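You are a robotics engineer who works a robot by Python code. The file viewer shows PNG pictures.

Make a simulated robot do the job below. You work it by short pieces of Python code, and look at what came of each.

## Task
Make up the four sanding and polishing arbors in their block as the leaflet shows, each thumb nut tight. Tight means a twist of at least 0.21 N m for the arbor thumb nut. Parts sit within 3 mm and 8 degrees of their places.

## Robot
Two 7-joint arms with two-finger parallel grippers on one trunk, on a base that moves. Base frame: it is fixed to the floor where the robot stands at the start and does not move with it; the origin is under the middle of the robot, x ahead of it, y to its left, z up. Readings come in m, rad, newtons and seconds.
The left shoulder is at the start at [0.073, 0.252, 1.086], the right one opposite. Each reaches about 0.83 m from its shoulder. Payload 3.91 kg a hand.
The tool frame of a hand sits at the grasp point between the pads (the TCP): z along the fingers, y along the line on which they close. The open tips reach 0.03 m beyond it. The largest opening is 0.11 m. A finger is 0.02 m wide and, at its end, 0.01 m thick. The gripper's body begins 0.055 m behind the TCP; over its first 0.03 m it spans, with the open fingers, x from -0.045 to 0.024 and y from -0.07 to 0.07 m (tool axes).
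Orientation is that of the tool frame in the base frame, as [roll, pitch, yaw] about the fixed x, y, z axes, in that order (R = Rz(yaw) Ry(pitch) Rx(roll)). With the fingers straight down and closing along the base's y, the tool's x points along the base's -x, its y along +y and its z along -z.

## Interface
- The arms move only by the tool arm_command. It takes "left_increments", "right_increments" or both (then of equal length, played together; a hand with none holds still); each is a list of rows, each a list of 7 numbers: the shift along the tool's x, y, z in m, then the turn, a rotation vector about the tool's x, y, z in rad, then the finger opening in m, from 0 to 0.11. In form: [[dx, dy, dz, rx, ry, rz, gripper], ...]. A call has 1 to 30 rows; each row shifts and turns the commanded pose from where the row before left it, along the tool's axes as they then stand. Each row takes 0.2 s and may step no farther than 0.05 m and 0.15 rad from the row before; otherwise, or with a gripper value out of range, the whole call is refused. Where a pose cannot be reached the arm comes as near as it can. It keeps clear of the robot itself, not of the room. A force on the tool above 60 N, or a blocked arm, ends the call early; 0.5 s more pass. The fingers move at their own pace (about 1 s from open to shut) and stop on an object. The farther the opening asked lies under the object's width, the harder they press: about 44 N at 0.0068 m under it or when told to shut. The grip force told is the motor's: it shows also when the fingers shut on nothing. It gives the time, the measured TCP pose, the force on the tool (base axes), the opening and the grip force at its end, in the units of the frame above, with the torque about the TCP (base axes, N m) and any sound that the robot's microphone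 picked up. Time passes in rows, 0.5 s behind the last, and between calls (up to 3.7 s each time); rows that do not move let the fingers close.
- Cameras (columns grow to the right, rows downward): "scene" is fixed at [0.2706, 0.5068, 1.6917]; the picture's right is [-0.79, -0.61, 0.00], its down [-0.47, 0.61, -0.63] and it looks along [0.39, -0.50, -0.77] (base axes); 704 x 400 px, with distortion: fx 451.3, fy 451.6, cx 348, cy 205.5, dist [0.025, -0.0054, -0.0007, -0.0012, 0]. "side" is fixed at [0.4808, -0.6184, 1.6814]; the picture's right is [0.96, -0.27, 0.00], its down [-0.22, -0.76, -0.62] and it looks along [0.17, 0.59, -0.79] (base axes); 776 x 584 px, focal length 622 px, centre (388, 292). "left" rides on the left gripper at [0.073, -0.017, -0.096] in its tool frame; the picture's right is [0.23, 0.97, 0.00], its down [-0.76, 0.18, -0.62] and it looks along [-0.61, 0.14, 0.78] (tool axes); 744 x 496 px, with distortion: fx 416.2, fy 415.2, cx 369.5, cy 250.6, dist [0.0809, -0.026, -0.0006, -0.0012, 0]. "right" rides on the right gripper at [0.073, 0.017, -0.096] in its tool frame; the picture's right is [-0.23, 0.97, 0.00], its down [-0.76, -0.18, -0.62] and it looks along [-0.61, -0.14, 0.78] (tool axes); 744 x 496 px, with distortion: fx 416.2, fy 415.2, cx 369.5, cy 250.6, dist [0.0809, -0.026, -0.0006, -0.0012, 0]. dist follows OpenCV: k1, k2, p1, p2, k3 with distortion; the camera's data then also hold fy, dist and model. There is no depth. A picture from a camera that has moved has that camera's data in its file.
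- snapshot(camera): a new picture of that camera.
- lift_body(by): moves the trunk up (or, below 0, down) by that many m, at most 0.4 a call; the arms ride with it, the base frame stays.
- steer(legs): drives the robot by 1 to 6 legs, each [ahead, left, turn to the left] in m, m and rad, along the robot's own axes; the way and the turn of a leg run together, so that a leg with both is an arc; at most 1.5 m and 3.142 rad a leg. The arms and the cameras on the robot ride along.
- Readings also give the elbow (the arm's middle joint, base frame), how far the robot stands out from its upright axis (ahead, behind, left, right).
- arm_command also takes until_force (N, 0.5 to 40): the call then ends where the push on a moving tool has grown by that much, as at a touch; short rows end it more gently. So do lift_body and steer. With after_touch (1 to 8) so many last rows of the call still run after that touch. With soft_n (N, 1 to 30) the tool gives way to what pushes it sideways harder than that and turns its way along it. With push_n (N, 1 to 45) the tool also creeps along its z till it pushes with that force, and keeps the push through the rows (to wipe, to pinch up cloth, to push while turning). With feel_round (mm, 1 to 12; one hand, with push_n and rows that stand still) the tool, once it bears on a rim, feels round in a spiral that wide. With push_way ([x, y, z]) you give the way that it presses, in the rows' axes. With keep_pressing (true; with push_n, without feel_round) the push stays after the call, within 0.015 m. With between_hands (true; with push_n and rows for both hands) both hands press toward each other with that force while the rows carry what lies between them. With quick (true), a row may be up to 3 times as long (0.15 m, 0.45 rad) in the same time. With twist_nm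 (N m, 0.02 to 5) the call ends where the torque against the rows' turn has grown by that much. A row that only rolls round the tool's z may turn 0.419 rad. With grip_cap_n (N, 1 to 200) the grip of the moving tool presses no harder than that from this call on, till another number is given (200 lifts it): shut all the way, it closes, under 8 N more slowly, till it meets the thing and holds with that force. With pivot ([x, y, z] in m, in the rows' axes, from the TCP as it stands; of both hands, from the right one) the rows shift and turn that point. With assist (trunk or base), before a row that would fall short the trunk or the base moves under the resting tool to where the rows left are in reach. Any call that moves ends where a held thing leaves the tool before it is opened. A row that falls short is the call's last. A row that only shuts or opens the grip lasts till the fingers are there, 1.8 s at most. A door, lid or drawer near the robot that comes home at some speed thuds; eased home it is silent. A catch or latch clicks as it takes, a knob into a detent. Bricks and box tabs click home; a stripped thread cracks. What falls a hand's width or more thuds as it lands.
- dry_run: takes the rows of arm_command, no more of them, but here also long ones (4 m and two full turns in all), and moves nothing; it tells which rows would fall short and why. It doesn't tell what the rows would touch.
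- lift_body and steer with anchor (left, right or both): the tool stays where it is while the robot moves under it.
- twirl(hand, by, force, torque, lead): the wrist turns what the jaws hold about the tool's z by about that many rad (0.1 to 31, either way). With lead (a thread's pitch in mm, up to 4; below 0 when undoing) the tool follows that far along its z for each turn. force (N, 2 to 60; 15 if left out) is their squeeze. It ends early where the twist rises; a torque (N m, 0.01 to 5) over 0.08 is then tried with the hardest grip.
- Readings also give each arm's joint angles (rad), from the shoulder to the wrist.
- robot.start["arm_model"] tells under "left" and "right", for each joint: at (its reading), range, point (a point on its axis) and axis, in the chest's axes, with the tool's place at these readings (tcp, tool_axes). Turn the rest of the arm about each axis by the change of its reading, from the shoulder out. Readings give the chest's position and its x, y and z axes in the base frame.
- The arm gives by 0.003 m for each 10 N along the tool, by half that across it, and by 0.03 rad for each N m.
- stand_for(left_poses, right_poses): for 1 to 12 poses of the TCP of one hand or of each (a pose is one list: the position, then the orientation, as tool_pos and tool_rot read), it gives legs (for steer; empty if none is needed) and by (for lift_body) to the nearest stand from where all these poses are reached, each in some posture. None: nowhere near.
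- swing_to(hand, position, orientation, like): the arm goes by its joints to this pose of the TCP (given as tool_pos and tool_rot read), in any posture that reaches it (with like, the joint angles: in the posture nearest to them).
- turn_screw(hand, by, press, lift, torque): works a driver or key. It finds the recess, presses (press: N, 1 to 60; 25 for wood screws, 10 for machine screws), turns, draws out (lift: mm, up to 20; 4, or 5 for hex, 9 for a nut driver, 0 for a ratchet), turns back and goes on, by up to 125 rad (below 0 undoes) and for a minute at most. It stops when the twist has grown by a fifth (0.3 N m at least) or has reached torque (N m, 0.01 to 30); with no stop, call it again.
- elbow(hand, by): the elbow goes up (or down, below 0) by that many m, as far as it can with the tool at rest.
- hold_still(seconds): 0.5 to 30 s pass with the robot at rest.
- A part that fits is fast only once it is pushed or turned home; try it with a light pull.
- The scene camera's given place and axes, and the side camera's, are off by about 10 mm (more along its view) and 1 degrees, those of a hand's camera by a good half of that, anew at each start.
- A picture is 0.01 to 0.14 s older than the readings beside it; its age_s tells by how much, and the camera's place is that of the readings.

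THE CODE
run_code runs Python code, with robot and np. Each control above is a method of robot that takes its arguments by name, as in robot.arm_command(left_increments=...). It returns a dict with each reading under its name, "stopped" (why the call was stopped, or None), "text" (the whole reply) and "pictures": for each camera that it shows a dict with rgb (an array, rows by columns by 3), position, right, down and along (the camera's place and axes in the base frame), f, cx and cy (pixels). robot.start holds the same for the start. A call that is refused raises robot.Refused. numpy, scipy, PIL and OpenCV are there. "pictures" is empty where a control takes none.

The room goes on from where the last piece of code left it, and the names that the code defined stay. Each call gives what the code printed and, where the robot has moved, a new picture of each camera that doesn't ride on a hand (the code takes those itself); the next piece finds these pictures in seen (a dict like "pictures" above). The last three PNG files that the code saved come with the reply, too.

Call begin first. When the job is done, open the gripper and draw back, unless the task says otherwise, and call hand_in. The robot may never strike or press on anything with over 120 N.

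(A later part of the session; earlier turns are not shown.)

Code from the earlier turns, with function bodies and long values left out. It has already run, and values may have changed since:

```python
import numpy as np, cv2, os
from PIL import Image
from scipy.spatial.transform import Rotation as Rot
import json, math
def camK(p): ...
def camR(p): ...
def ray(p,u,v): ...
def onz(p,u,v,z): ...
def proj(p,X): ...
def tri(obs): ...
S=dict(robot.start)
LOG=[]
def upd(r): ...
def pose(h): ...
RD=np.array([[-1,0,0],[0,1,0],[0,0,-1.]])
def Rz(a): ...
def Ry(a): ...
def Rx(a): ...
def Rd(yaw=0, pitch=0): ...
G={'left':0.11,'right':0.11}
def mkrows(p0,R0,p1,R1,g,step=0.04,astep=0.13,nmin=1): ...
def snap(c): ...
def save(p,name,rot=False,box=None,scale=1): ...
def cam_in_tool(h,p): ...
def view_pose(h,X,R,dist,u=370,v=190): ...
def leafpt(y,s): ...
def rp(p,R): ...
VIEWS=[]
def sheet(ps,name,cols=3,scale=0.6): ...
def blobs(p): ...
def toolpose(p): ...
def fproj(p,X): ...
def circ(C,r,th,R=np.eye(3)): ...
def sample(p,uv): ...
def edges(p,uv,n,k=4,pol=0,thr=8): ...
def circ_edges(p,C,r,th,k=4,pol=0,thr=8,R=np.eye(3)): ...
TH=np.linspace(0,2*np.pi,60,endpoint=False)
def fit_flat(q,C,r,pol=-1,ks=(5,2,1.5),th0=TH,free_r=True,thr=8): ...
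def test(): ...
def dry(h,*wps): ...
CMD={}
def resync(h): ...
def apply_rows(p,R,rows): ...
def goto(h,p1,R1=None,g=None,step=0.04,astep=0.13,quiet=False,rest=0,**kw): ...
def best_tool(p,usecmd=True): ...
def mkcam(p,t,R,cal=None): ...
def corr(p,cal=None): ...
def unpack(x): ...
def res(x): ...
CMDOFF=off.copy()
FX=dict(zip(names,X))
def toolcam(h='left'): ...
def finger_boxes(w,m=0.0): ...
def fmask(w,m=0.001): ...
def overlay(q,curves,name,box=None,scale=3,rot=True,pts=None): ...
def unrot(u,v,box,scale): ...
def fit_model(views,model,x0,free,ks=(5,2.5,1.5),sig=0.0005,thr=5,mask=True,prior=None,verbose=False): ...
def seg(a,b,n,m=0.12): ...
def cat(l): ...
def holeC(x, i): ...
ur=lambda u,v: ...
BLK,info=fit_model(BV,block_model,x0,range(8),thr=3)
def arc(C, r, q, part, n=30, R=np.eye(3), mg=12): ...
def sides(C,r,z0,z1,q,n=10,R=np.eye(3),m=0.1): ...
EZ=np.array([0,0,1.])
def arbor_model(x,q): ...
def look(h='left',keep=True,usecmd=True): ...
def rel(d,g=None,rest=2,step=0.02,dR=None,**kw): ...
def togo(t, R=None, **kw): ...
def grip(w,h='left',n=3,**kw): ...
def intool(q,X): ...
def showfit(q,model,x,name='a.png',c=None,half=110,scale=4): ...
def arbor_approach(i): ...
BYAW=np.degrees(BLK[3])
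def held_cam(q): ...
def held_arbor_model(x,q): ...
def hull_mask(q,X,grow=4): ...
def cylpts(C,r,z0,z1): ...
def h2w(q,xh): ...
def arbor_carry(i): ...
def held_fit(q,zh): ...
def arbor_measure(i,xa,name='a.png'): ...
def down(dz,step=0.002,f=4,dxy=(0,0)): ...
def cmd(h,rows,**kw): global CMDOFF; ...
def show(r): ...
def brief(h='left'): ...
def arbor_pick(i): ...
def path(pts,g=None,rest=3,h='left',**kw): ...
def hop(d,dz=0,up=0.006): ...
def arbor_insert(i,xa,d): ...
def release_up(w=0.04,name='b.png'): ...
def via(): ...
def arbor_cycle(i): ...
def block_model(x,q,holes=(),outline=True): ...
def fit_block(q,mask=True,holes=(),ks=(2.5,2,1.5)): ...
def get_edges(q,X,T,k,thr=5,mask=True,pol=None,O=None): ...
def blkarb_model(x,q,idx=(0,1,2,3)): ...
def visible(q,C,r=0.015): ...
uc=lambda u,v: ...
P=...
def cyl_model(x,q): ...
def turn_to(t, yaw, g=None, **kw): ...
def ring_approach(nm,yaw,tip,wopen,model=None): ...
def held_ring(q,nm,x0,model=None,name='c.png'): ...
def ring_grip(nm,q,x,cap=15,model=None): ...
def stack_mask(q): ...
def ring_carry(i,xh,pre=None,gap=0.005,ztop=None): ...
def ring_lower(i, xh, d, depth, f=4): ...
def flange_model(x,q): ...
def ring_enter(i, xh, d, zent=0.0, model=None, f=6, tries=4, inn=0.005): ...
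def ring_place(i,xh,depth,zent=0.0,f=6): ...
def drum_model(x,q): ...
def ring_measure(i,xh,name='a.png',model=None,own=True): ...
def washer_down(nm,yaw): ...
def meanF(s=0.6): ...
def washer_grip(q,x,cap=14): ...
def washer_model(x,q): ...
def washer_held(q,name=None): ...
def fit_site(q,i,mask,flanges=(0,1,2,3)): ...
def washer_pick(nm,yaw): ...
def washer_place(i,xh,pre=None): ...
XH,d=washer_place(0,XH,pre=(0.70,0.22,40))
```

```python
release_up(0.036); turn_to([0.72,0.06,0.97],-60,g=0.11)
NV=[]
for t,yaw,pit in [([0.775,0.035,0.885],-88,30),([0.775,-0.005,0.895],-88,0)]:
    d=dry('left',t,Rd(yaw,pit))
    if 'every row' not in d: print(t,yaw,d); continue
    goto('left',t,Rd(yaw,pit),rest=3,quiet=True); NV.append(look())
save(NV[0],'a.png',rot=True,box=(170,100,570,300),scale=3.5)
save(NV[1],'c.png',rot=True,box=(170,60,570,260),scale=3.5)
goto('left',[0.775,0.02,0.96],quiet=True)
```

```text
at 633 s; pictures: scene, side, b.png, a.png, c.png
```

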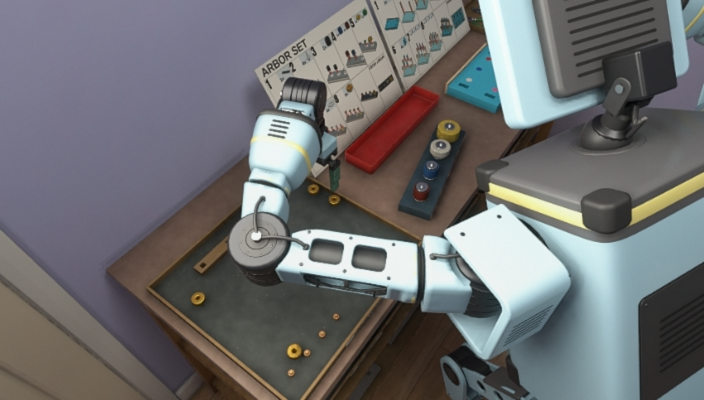

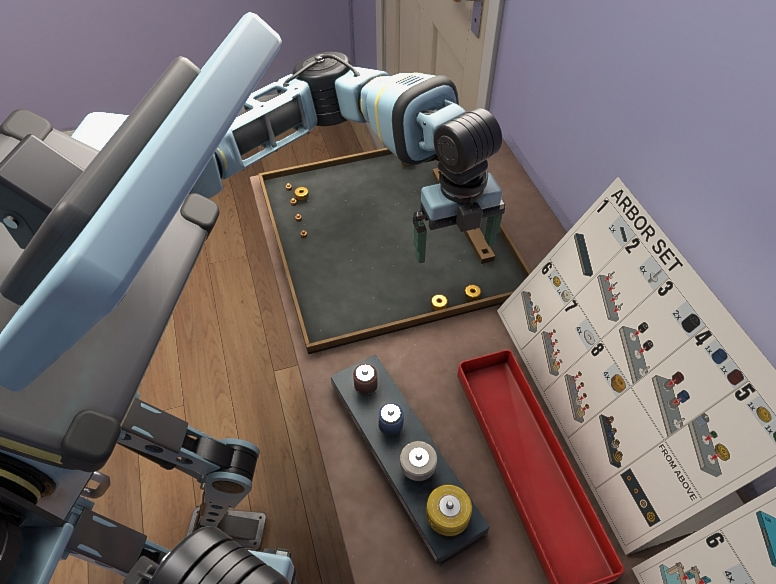

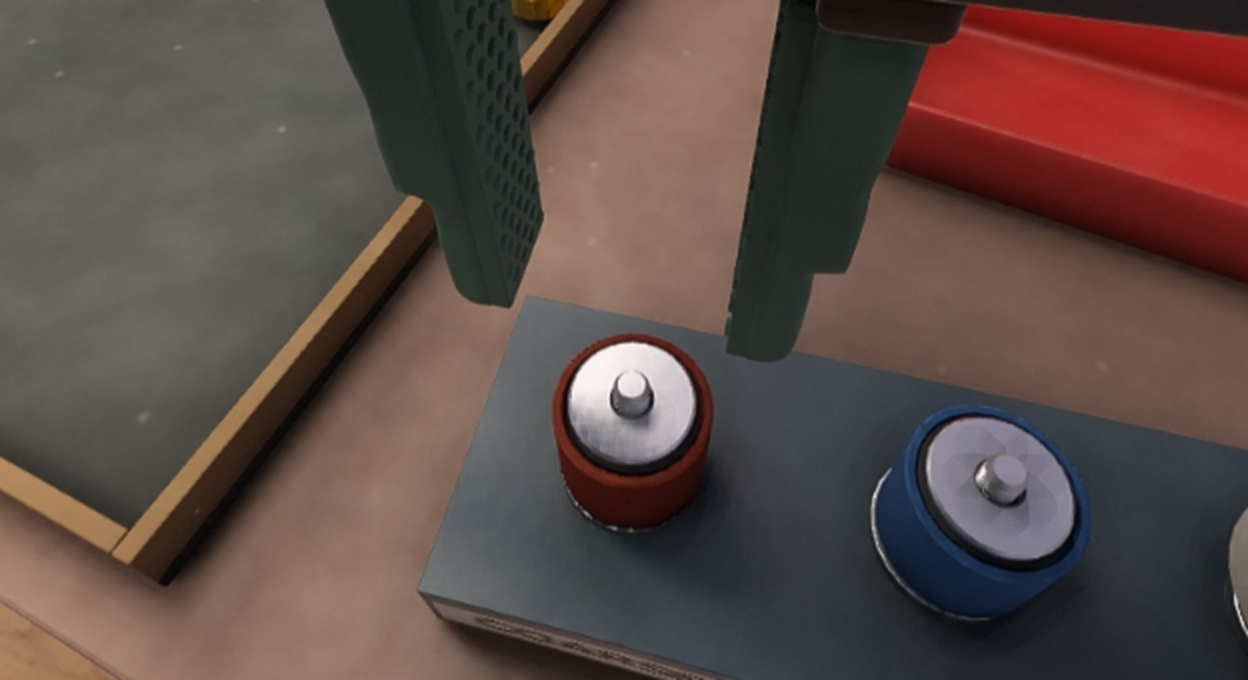

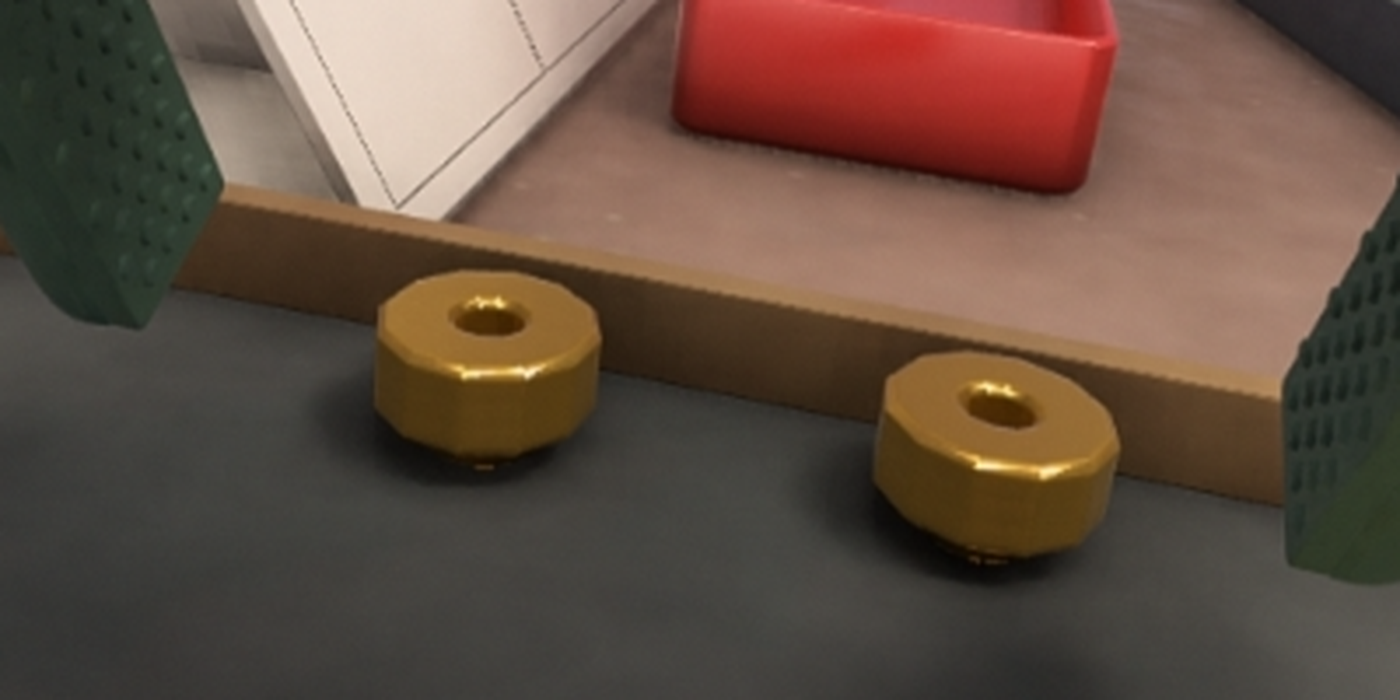

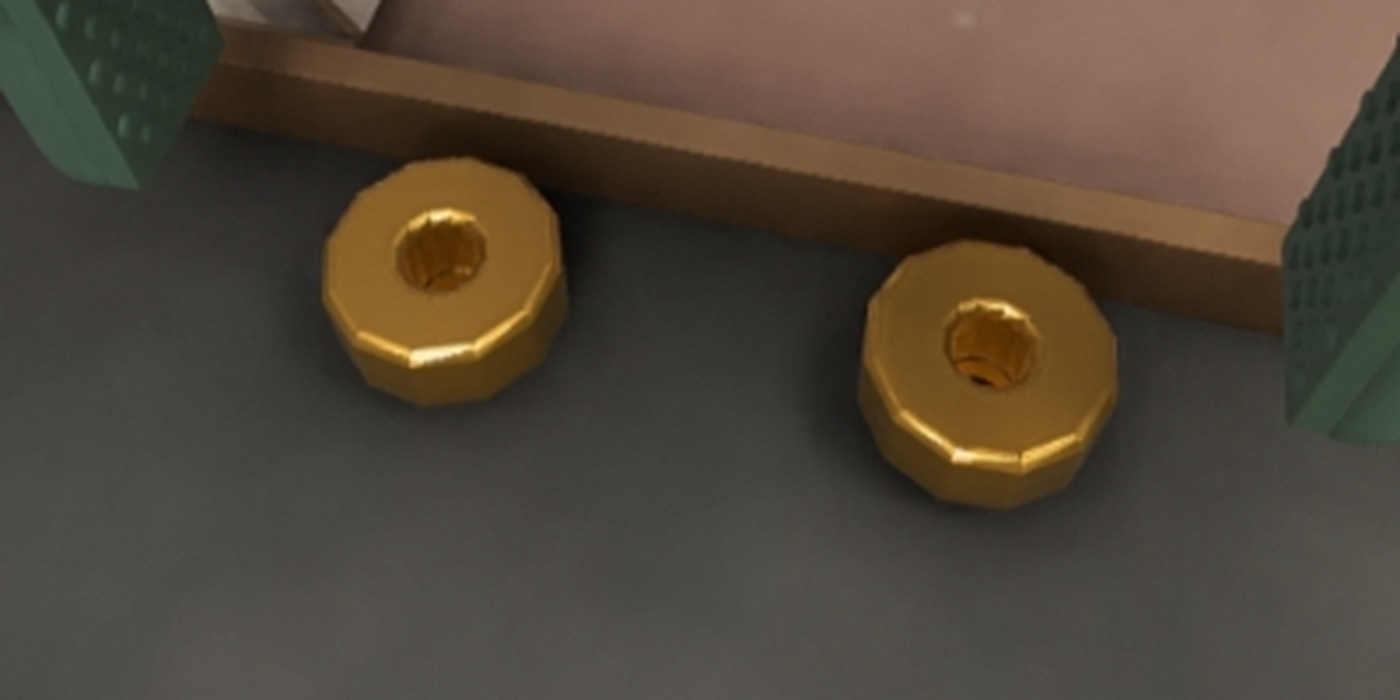

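```python
def nut_model(x,q):
    # x: centre of top edge (3), circumradius, height, hole radius, phase of a flat's normal
    C=np.array(x[:3]); Rn,h,rh,ph=x[3:7]; l=[]
    key=id(q['rgb']); d=q['position']-C; a0=math.atan2(d[1],d[0])
    k0=NUTK.setdefault((key,round(q['position'][2],3),NUTK.get('tag')),int(round((a0-ph)/(np.pi/6))))
    V=lambda k,z: C+np.array([Rn*math.cos(ph+(k-0.5)*np.pi/6),Rn*math.sin(ph+(k-0.5)*np.pi/6),z])
    for k in range(k0+3,k0+10): l.append(seg(V(k,0),V(k+1,0),5,0.12))
    for k in range(k0-2,k0+3): l.append(seg(V(k,-h),V(k+1,-h),5,0.12))
    return cat(l)
NUTK={}
def fit_nut(vs,x0,free,ks=(4,2,1.5),search=True,prior=None,sig=0.0005):
    best=None
    for ph in (np.radians([0,7.5,15,22.5]) if search else [x0[6]]):
        NUTK['tag']=np.random.rand(); xx=np.array(x0,float); xx[6]=ph
        x,info=fit_model(vs,nut_model,xx,free,ks=ks,thr=4,prior=prior,sig=sig); sc_=info['med']-info['inl']-info['n']*0.001
        if best is None or sc_<best[0]: best=(sc_,x,info)
    return best[1],best[2]
N0={'n3':[0.7449,-0.0107],'n4':[0.8082,-0.0055],'n1':[0.5685,0.3251],'n2':[0.8003,0.3649]}
ims=[]
for nm,c in N0.items():
    x0=[*c,0.8395,0.0145,0.010,0.0045,0]
    vs=[q for q in VIEWS if visible(q,x0[:3],0.015) and np.linalg.norm(q['position']-x0[:3])<0.27][-7:]
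    x,info=fit_nut(vs,x0,[0,1,2,3,4,6],ks=(5,3,1.5)); P[nm]=x
    print(nm,len(vs),x[:6]*1000,np.degrees(x[6])%30,info['n'],round(info['inl'],2),round(info['med'],2))
    for j in (0,-1):
        q=vs[j]; u=fproj(q,x[:3])[0]
        ims.append(overlay(q,[],None,box=(int(u[0])-55,int(u[1])-55,int(u[0])+55,int(u[1])+55),pts=fproj(q,nut_model(x,q)[0]+info['D'][j]),scale=3.4))
sheet(ims,'a.png',4,1)
```

```text
n3 7 [745.4436 -10.2126 840.3782  13.9619  10.1348   4.5   ] 6.323933727784847 402 0.95 0.16
n4 7 [807.9957  -4.6422 840.4504  13.9148  10.3979   4.5   ] 22.39220152581199 419 0.97 0.16
n1 4 [569.361  324.9985 839.4672  13.221   11.5128   4.5   ] 14.629223719450744 202 0.88 0.3
n2 6 [800.6367 363.7386 841.0185  13.8408   9.5445   4.5   ] 3.1157000642486596 316 0.83 0.24
at 633 s; pictures: a.png
```

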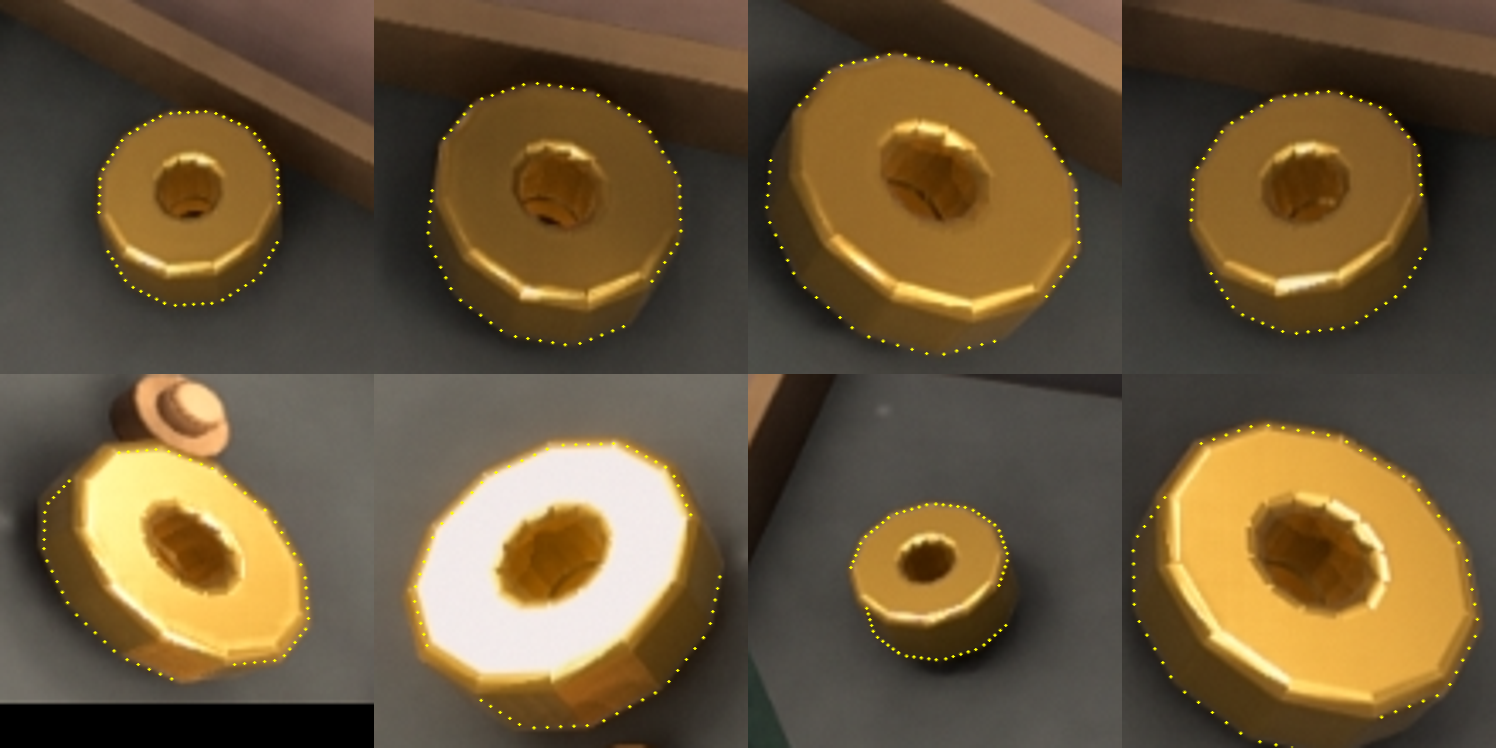

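```python
NUT=[0.8404,0.01395,0.0103,0.0045]; NH=0.0166   # top edge above the nut's underside
for nm in N0: P[nm][2:6]=NUT
def nut_look(x0,search=False,ks=(4,2,1.5)):
    q=look(); x,info=fit_nut([q],x0,[0,1,6],ks=ks,search=search)
    x,info=fit_nut([q],x,[0,1,2,6],ks=(1.5,),search=False,prior=[(2,NUT[0],0.0002)])
    d=x[:3]-q['T'][0]; print('nut',x[:3]*1000,'phase',round(np.degrees(x[6])%30,1),'rel',d*1000,info['n'],round(info['inl'],2)); return q,x,d
def nut_approach(nm,yaw,w=0.038):
    x0=P[nm].copy()
    d=dry('left',([x0[0],x0[1],0.96],Rd(yaw)),([x0[0],x0[1],0.859],Rd(yaw))); assert 'every row' in d,d
    turn_to([x0[0],x0[1],0.96],yaw,g=w); togo([x0[0],x0[1],0.89],rest=3,quiet=True)
    q,x,d=nut_look(x0,True); assert np.linalg.norm(d[:2])<0.004
    rel([d[0],d[1]+0,0],rest=0); r=rel([0,0,d[2]+0.0195],step=0.005,rest=0,until_force=5); brief(); assert not r['stopped']
    grip(w,n=2); q,x,d=nut_look(x)
    for k in range(2):
        e=intool(q,x[:3])
        if abs(e[0])<0.0004: break
        hop(d*0.7,up=0.004); q,x,d=nut_look(x)
    showfit(q,nut_model,x,'c.png',half=110,scale=3.5); return q,x,d
q,x,d=nut_approach('n3',-83.7)
```

```text
nut [745.5059  -8.8099 840.3757] phase 6.0 rel [  0.0778   1.5684 -48.9682] 60 0.98
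l pos [ 0.7439 -0.0094  0.8599] rot [ -0.1   0.2 -83.7] F [0.0, -0.4, 0.4] T [-0.02, 0.01, 0.02] w 0.0387 gf 0.1 stop 
nut [745.5518  -9.6723 840.5766] phase 6.5 rel [  0.572   -0.5065 -19.2371] 59 0.98
nut [745.6378  -9.4185 840.43  ] phase 6.1 rel [ -0.486   -0.3176 -19.8445] 59 0.95
at 641 s; pictures: scene, side, c.png
```

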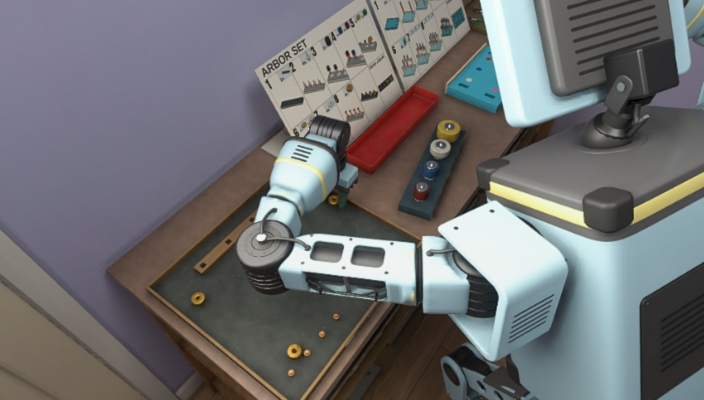

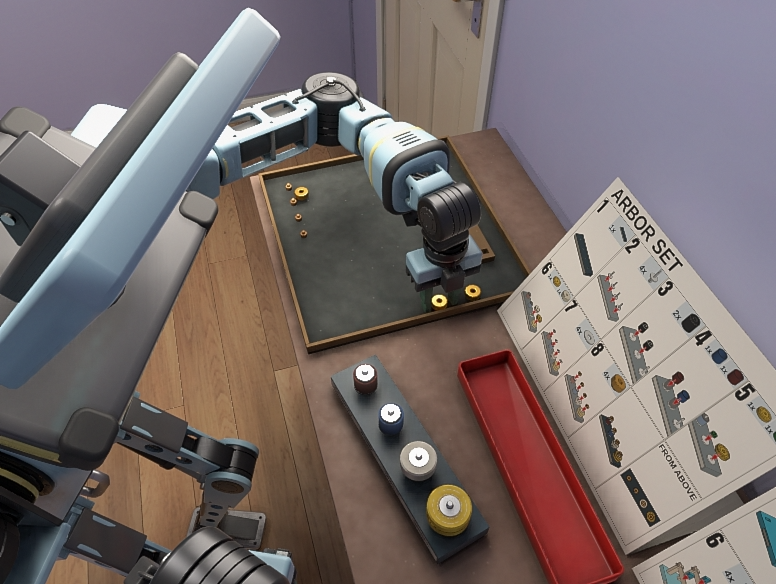

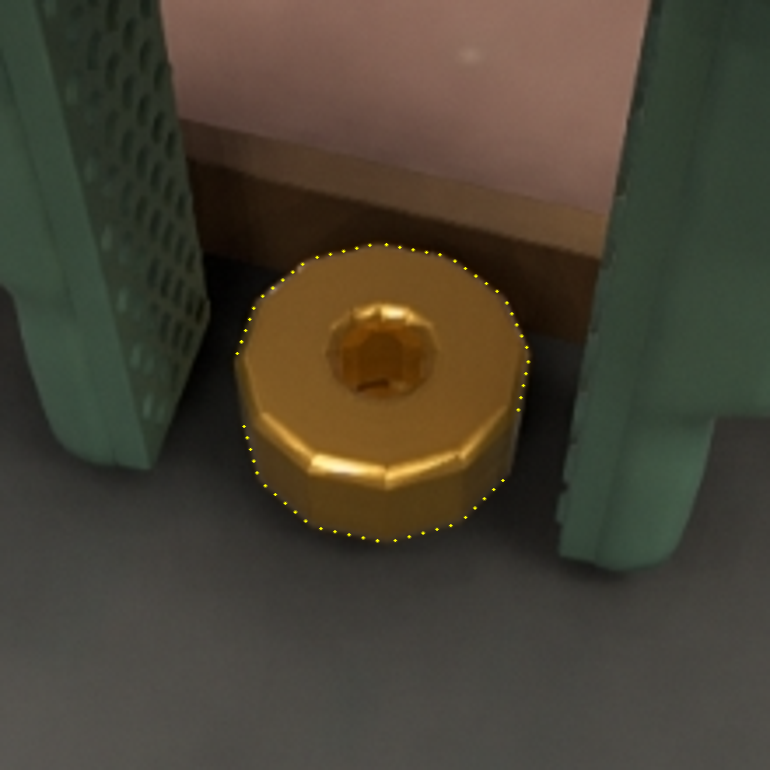

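```python
def nut_held(q,x0,name=None):
    hq=held_cam(q); x,info=fit_nut([hq],x0,[0,1,6],ks=(3,2,1.5),search=False)
    print('held nut',x[:3]*1000,'phase',round((np.degrees(x[6])+15)%30-15,1),info['n'],round(info['inl'],2))
    if name: showfit(hq,nut_model,x,name,half=110,scale=3.5)
    return x
def nut_grip(q,x,cap=20):
    t,R=q['T']; xh=np.array(x); xh[:3]=RD@R.T@(x[:3]-t); xh[1]=0.0004; xh[6]=0
    grip(0.032,n=2); grip(0.0,grip_cap_n=cap,n=7); brief()
    r=rel([0,0,0.02],step=0.005,rest=1,until_force=10); brief(); assert not r['stopped']
    xh=nut_held(look(),xh,'c.png')
    p,R=CMD['left']; goto('left',[p[0],p[1],0.975],quiet=True)
    return xh
def ascyl(xh): return np.array([*xh[:3],0.014,NH,0.0045])
def nut_mask(q,xh):
    A=h2w(q,xh); return hull_mask(q,np.vstack([cylpts(A,0.014,0.001,-0.011),cylpts(A,0.008,-0.011,-NH)]),3)
def studtop_model(x,q):
    C=np.array(x[:3]); return cat([arc(C,0.0031,q,'all',12),sides(C,0.0039,-0.006,-0.001,q,4)])
STUD={}
def stud_find(i,xh=None,name='b.png'):
    q=look(); M0=nut_mask(q,xh) if xh is not None else np.zeros((496,744),bool)
    xb,ib=fit_site(q,i,M0|stack_mask(q)); H=holeC(xb,i)+EZ*0.0440
    xs,js=fit_model([q],studtop_model,H,range(2),ks=(2,1.5,1.2),thr=3,mask=M0)
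    print('blk d',np.round((xb[:3]-BLK[:3])*1000,2),ib['n'],round(ib['inl'],2),'stud off',(xs-H)*1000,js['n'],round(js['inl'],2))
    showfit(q,studtop_model,xs,name,half=60,scale=6); STUD[i]=xs-H
XN=nut_grip(q,x)
ring_carry(0,ascyl(XN),pre=(0.72,0.0,-60),gap=0.036); stud_find(0,XN)
```

```text
l pos [ 0.7465 -0.0089  0.8593] rot [ -0.1   0.2 -83.7] F [0.4, -0.4, -0.1] T [-0.01, -0.01, 0.01] w 0.0265 gf 17.7 stop 
l pos [ 0.746  -0.0101  0.8807] rot [ -0.1   0.2 -83.7] F [-0.4, 0.1, -1.2] T [0.01, 0.01, 0.01] w 0.0265 gf 17.6 stop 
held nut [  0.1792   0.4476 -19.8454] phase 2.7 38 0.92
l pos [ 0.5831 -0.1384  0.9611] rot [-0.1 -0.2 14.3] F [-0.1, 0.8, -1.5] T [-0.01, 0.02, -0.02] w 0.0265 gf 17.1 stop 
blk d [ 1.19 -0.32  0.01] 68 0.97 stud off [-0.2815 -0.1703  0.    ] 22 0.77
at 652 s; pictures: scene, side, c.png, b.png
```

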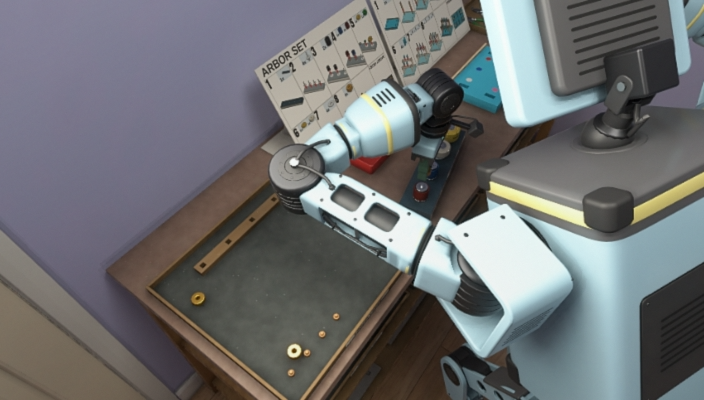

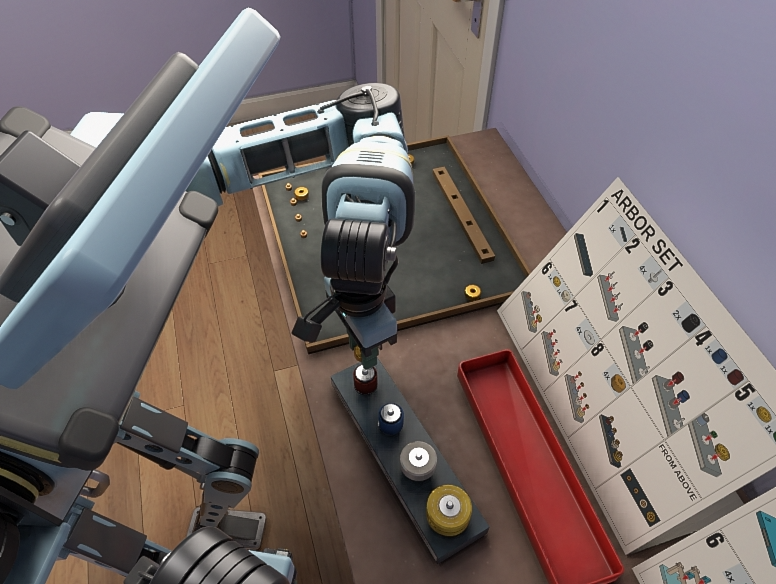

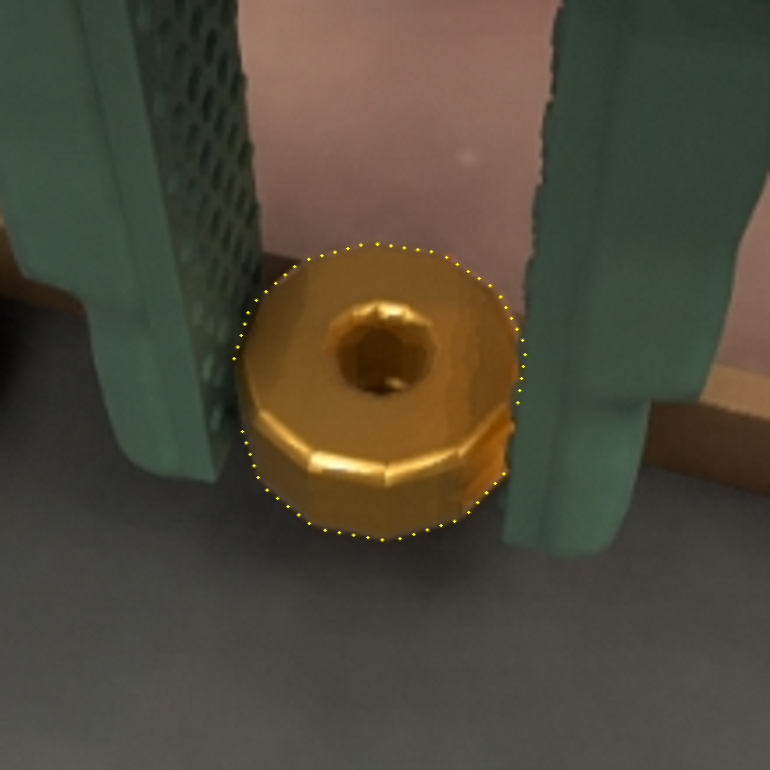

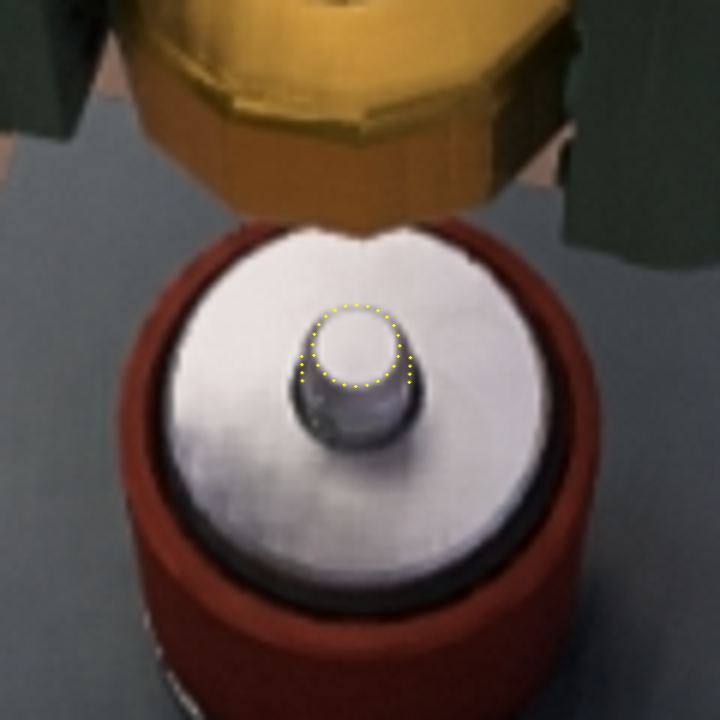

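```python
def nut_measure(i,xh,name='a.png'):
    q=look(); xb,ib=fit_site(q,i,nut_mask(q,xh)|stack_mask(q)); H=holeC(xb,i)+EZ*0.0440+STUD.get(i,0)*0.8
    d=H-h2w(q,xh[:3]-EZ*NH)
    print('blk d',np.round((xb[:3]-BLK[:3])*1000,2),round(np.degrees(xb[3]),2),ib['n'],round(ib['inl'],2),'| studtop-nutbottom',np.round(d*1000,2))
    e,n,ok=ib['E'][0]
    if name: overlay(q,[fproj(q,circ(H,0.004,TH))],name,box=(60,0,684,340),scale=2.2,pts=np.vstack([fproj(q,blkarb_model(xb,q)[0])[ok]]))
    return d
def nut_set(i,xh):
    d=nut_measure(i,xh); rel([d[0],d[1],d[2]+0.004],step=0.008,rest=3); d=nut_measure(i,xh)
    for k in range(3):
        if np.linalg.norm(d[:2])<0.0005: break
        hop(d*0.6,up=0.003); d=nut_measure(i,xh)
    rel([d[0]*0.5,d[1]*0.5,0],rest=0); r=down(0.012,step=0.0005,f=4); d=nut_measure(i,xh); return d
d=nut_set(0,XN); print(LOG[-1])
```

```text
blk d [ 1.17 -0.3   0.02] 14.36 68 0.99 | studtop-nutbottom [  0.52  -0.2  -35.86]
blk d [0.25 0.65 0.18] 14.43 55 0.95 | studtop-nutbottom [ 0.07  0.63 -3.63]
blk d [0.05 0.57 0.07] 14.41 56 0.95 | studtop-nutbottom [-0.31  0.17 -3.87]
l pos [ 0.5821 -0.1383  0.9226] rot [-0.1 -0.2 14.3] F [-0.8, -1.2, 0.6] T [0.01, -0.02, -0.04] w 0.0265 gf 16.7 stop stopped in row 19 (left hand): the force on the tool changed by as much as 
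blk d [ 0.16 -0.14 -0.07] 14.34 55 0.8 | studtop-nutbottom [-0.17 -0.36  3.32]
time_s: 659.0
left_tool_pos: [0.5821, -0.1383, 0.9226]
left_tool_rot: [-3.139, 0.004, -2.892]
left_wrist_force: [-0.8, -1.2, 0.6]
left_torque: [0.01, -0.02, -0.04]
left_grip_width: 0.0265
left_finger_force: 16.7
left_joint angles: [2.07, 0.611, -1.447, 2.166, 1.599, -1.672, 2.225]
left_elbow: [0.6746, 0.1584, 1.0798]
right_tool_pos: [0.4064, -0.491, 1.0505]
right_tool_rot: [3.138, -0.001, 2.717]
right_wrist_force: [0.2, -0.3, 0.6]
right_torque: [0.0, -0.01, 0.01]
right_grip_width: 0.1101
right_finger_force: 0.0
right_joint angles: [2.402, 1.11, -1.384, 2.199, -1.183, 1.845, -1.979]
right_elbow: [0.1727, -0.6637, 1.1421]
left joints allow a turn about the tool's z of: [5.236, -0.698]
trunk travel left (down, up): [-0.352, 0.163]
robot x, y, heading: [0.1741, -0.08, -0.418]
stands out: [0.451, 0.306, 0.483, 0.606]
chest position: [0.2237, -0.1023, 1.0992]
chest axes: [[0.7857, -0.3506, -0.5097], [0.4075, 0.9132, 0.0], [0.4654, -0.2077, 0.8604]]
stopped in row 19 (left hand): the force on the tool changed by as much as was asked; the commanded pose now lies on the row's line, as far along as the tool got
at 659 s; pictures: scene, side, a.png
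```

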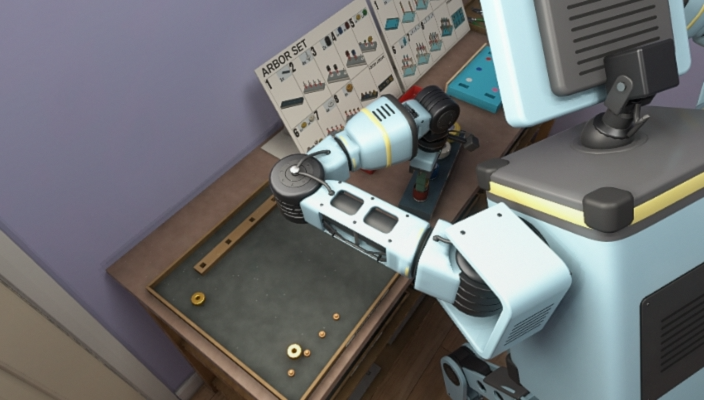

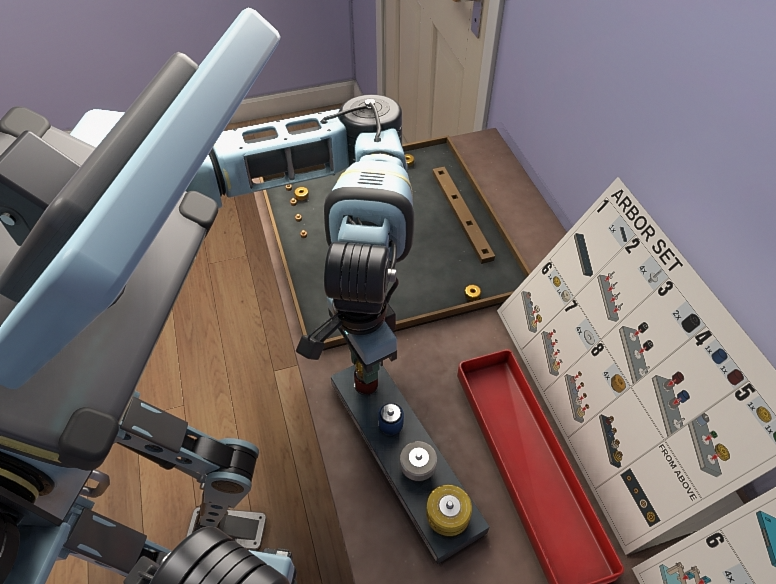

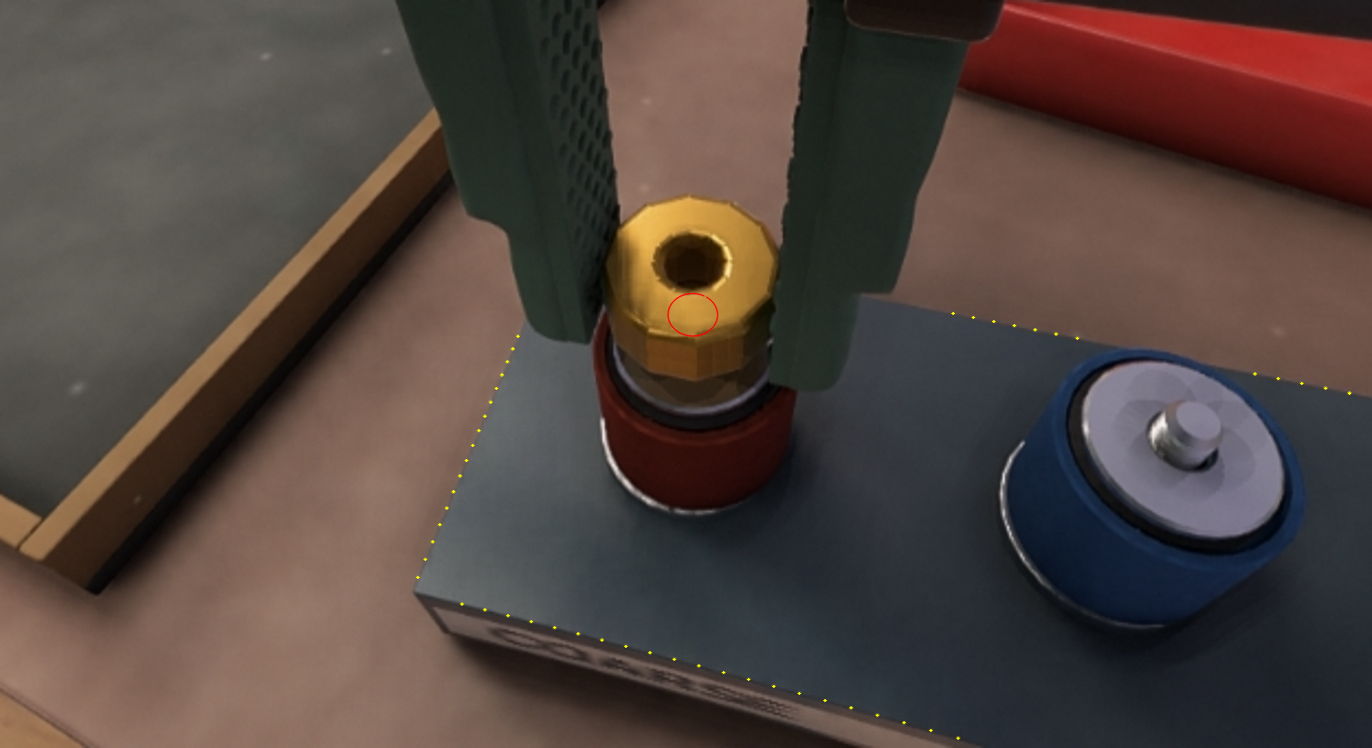

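```python
LEAD=0.00125
def turn(a,step=0.14,lead=LEAD,dz=0.0,**kw):
    n=int(math.ceil(abs(a)/step)); rows=[[0,0,lead*a/n/(2*np.pi)+dz/n,0,0,a/n,G['left']]]*n
    p0,R0=CMD['left']; r=cmd('left',rows,**kw)
    if r['stopped']:
        # keep the commanded tilt, take the roll from the reading
        R=pose('left')[1]; rv=Rot.from_matrix(R0.T@R).as_rotvec()[2]
        CMD['left']=(np.array([p0[0],p0[1],CMD['left'][0][2]]),R0@Rot.from_rotvec([0,0,rv]).as_matrix())
    return r
def rollroom():
    for t in LOG[::-1]:
        for l in t.split('\n'):
            if l.startswith('left joints allow'): return eval(l.split(':')[1])
def state(tag=''):
    r=upd(robot.hold_still(seconds=0.6)); LOG.append(r['text']); show(r); p,R=pose('left')
    print(tag,'z',p[2],'cmdz',round(CMD['left'][0][2]+CMDOFF[2],4),'yaw',round(math.degrees(math.atan2(-R[1,0],-R[0,0])),1),'F',S['left_wrist_force'],'T',S['left_torque'],'j7',S['left_joint angles'][6],'w',S['left_grip_width'])
print(robot.dry_run(left_increments=[[0,0,0,0,0,-0.25,0]]*2+[[0,0,0,0,0,0.25,0]]*22)['text'])
rel([0,0,-0.0012],rest=1); state('press')
turn(-0.5,lead=0); state('back')
for k in range(2):
    r=turn(1.4,twist_nm=0.15); print(r['stopped']); state('fwd')
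    if r['stopped']: break
q=look(); save(q,'a.png',rot=True,box=(60,0,684,340),scale=2)
```

```text
every row is in reach
press z 0.9227 cmdz 0.9214 yaw 14.3 F [-1.6, -0.9, 3.0] T [-0.03, 0.04, 0.0] j7 2.222 w 0.0265
back z 0.923 cmdz 0.9214 yaw 42.9 F [0.2, -0.2, 2.0] T [-0.01, 0.01, -0.12] j7 2.724 w 0.027
None
fwd z 0.9228 cmdz 0.9211 yaw -37.3 F [-0.2, -0.1, 0.5] T [0.03, -0.01, -0.01] j7 1.325 w 0.027
None
fwd z 0.9225 cmdz 0.9208 yaw -117.2 F [0.1, 0.0, 0.7] T [0.02, -0.02, -0.01] j7 -0.072 w 0.027
at 668 s; pictures: scene, side, a.png
```

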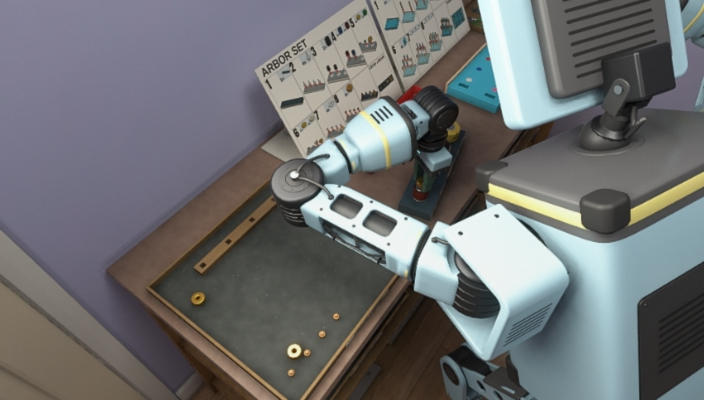

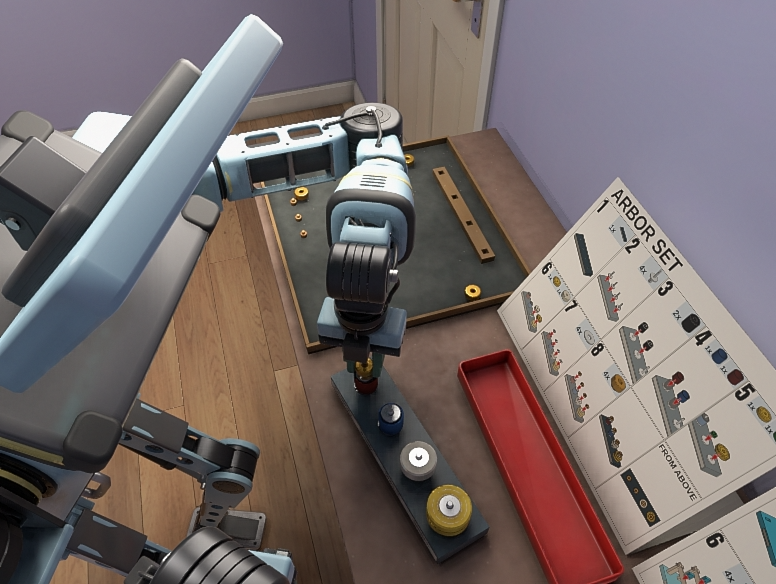

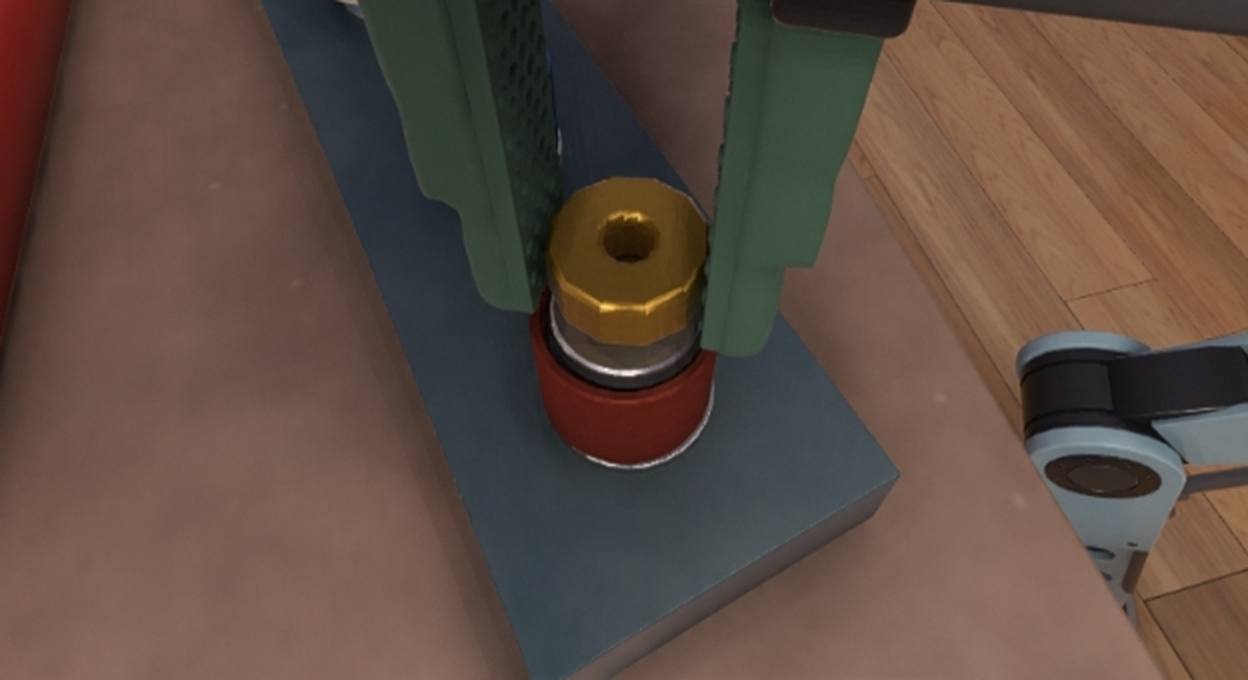

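```python
for k in range(2):
    r=turn(1.3,twist_nm=0.15); print(r['stopped']); state('fwd')
    if r['stopped']: break
q0=look(); rel([0,0,0.003],step=0.001,rest=2); state('pull'); q1=look()
rel([0,0,-0.002],step=0.001,rest=2); state('back down')
sheet([np.array(Image.fromarray(p['rgb']).crop((220,20,520,300)))[::-1,::-1] for p in(q0,q1)],'a.png',2,2.5)
```

```text
None
fwd z 0.9219 cmdz 0.9206 yaw 168.0 F [0.9, -0.2, 0.0] T [-0.04, 0.01, 0.0] j7 -1.374 w 0.027
None
fwd z 0.922 cmdz 0.9203 yaw 93.6 F [-0.5, 0.2, -2.5] T [-0.03, 0.01, 0.05] j7 -2.672 w 0.027
pull z 0.9258 cmdz 0.9237 yaw 93.6 F [-0.9, 0.7, -2.5] T [0.04, 0.0, 0.0] j7 -2.672 w 0.027
back down z 0.9216 cmdz 0.9217 yaw 93.6 F [0.1, -0.3, -1.4] T [0.0, -0.03, 0.0] j7 -2.672 w 0.027
at 677 s; pictures: scene, side, a.png
```

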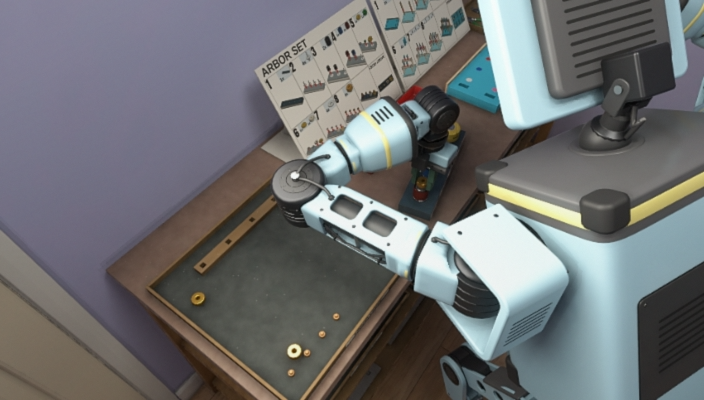

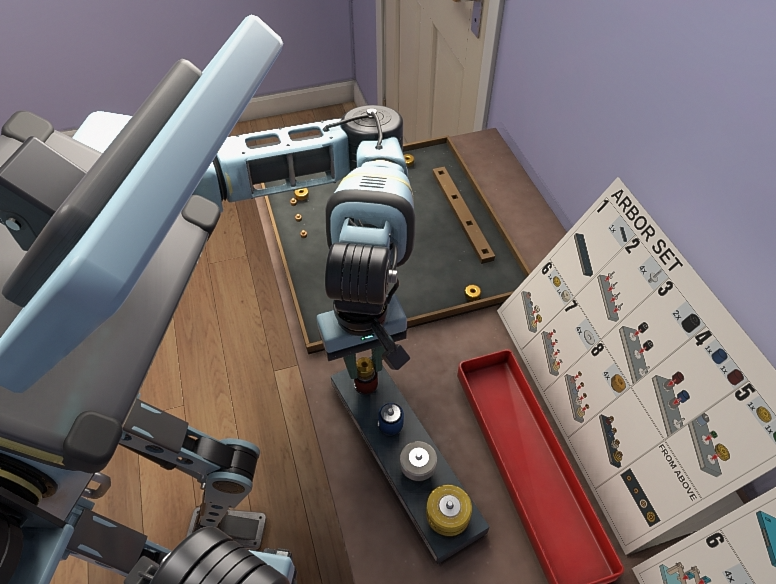

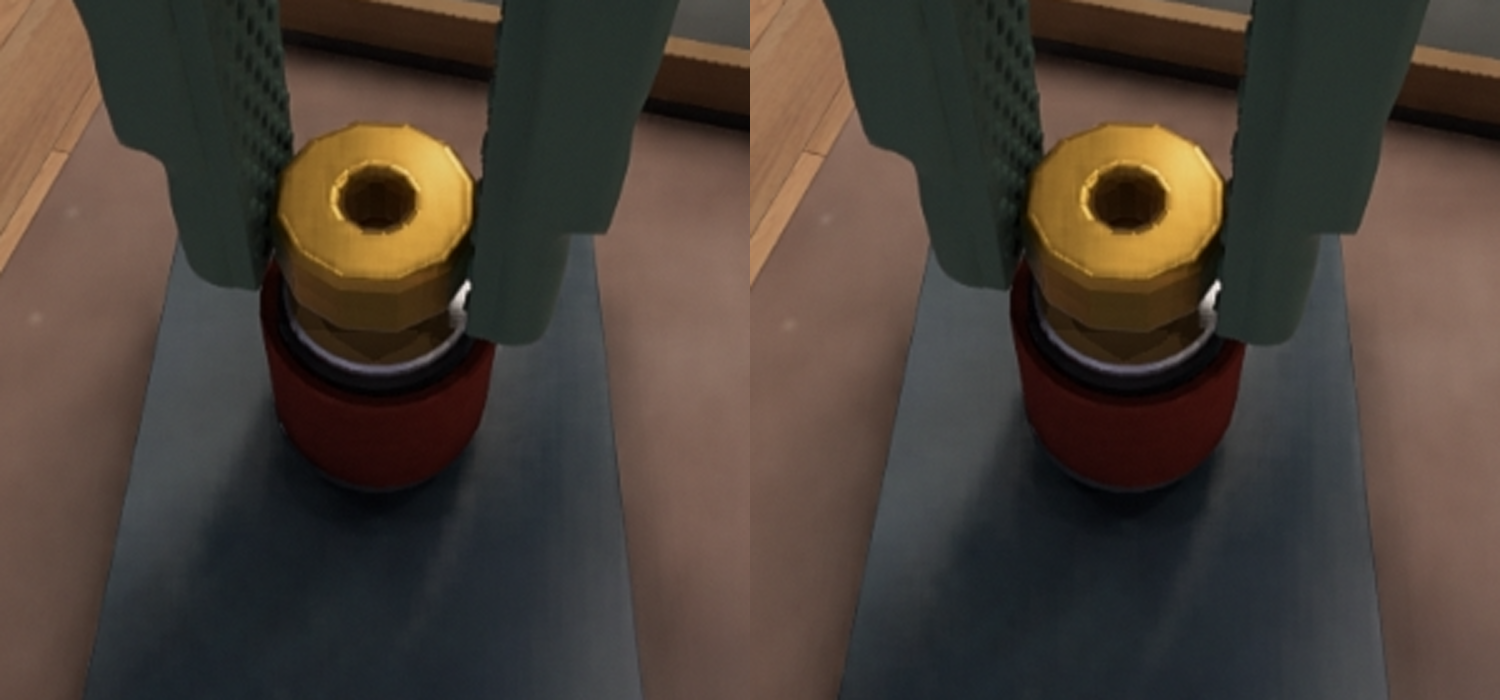

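```python
rel([0,0,-0.0016],step=0.001,rest=2); state('down')
def do_twirl(**kw):
    r=upd(robot.twirl(hand='left',**kw)); LOG.append(r['text']); show(r); brief()
    t,R=pose('left'); yaw=math.degrees(math.atan2(-R[1,0],-R[0,0]))
    CMD['left']=(np.array([CMD['left'][0][0],CMD['left'][0][1],t[2]-CMDOFF[2]]),Rd(yaw)); G['left']=S['left_grip_width']; return r
r=do_twirl(by=25,force=15,torque=0.08,lead=1.25); print(r['text'])
q=look(); save(q,'a.png',rot=True,box=(60,0,684,340),scale=2)
```

```text
down z 0.9212 cmdz 0.9201 yaw 93.6 F [-0.6, 0.0, 1.2] T [-0.02, -0.03, 0.08] j7 -2.672 w 0.027
  >> fingers rolled: 18.675 | strokes: 7
l pos [ 0.584  -0.1378  0.9193] rot [  0.5   1.  103.4] F [0.0, -0.4, 0.2] T [0.02, 0.0, 0.0] w 0.0424 gf 0.2 stop 
time_s: 744.9
left_tool_pos: [0.584, -0.1378, 0.9193]
left_tool_rot: [3.125, -0.003, -1.336]
left_wrist_force: [0.0, -0.4, 0.2]
left_mean force: [-0.35, 0.1, -0.13]
left_torque: [0.02, 0.0, 0.0]
left_grip_width: 0.0424
left_finger_force: 0.2
left_joint angles: [1.796, 0.55, -1.138, 2.161, 1.496, -1.922, -2.519]
left_elbow: [0.6686, 0.1401, 1.0017]
right_tool_pos: [0.4065, -0.491, 1.0505]
right_tool_rot: [3.138, -0.001, 2.717]
right_wrist_force: [0.3, -0.2, -0.6]
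right_mean force: [-0.09, -0.01, -0.13]
right_torque: [0.0, 0.0, 0.0]
right_grip_width: 0.1101
right_finger_force: 0.0
right_joint angles: [2.417, 1.107, -1.375, 2.194, -1.169, 1.857, -1.977]
right_elbow: [0.174, -0.6639, 1.1391]
trunk travel left (down, up): [-0.346, 0.169]
robot x, y, heading: [0.1741, -0.08, -0.418]
stands out: [0.484, 0.307, 0.475, 0.605]
chest position: [0.2241, -0.1018, 1.0915]
chest axes: [[0.7827, -0.3493, -0.5152], [0.4075, 0.9132, 0.0], [0.4705, -0.21, 0.8571]]
fingers rolled: 18.675
strokes: 7
at 745 s; pictures: scene, side, a.png
```

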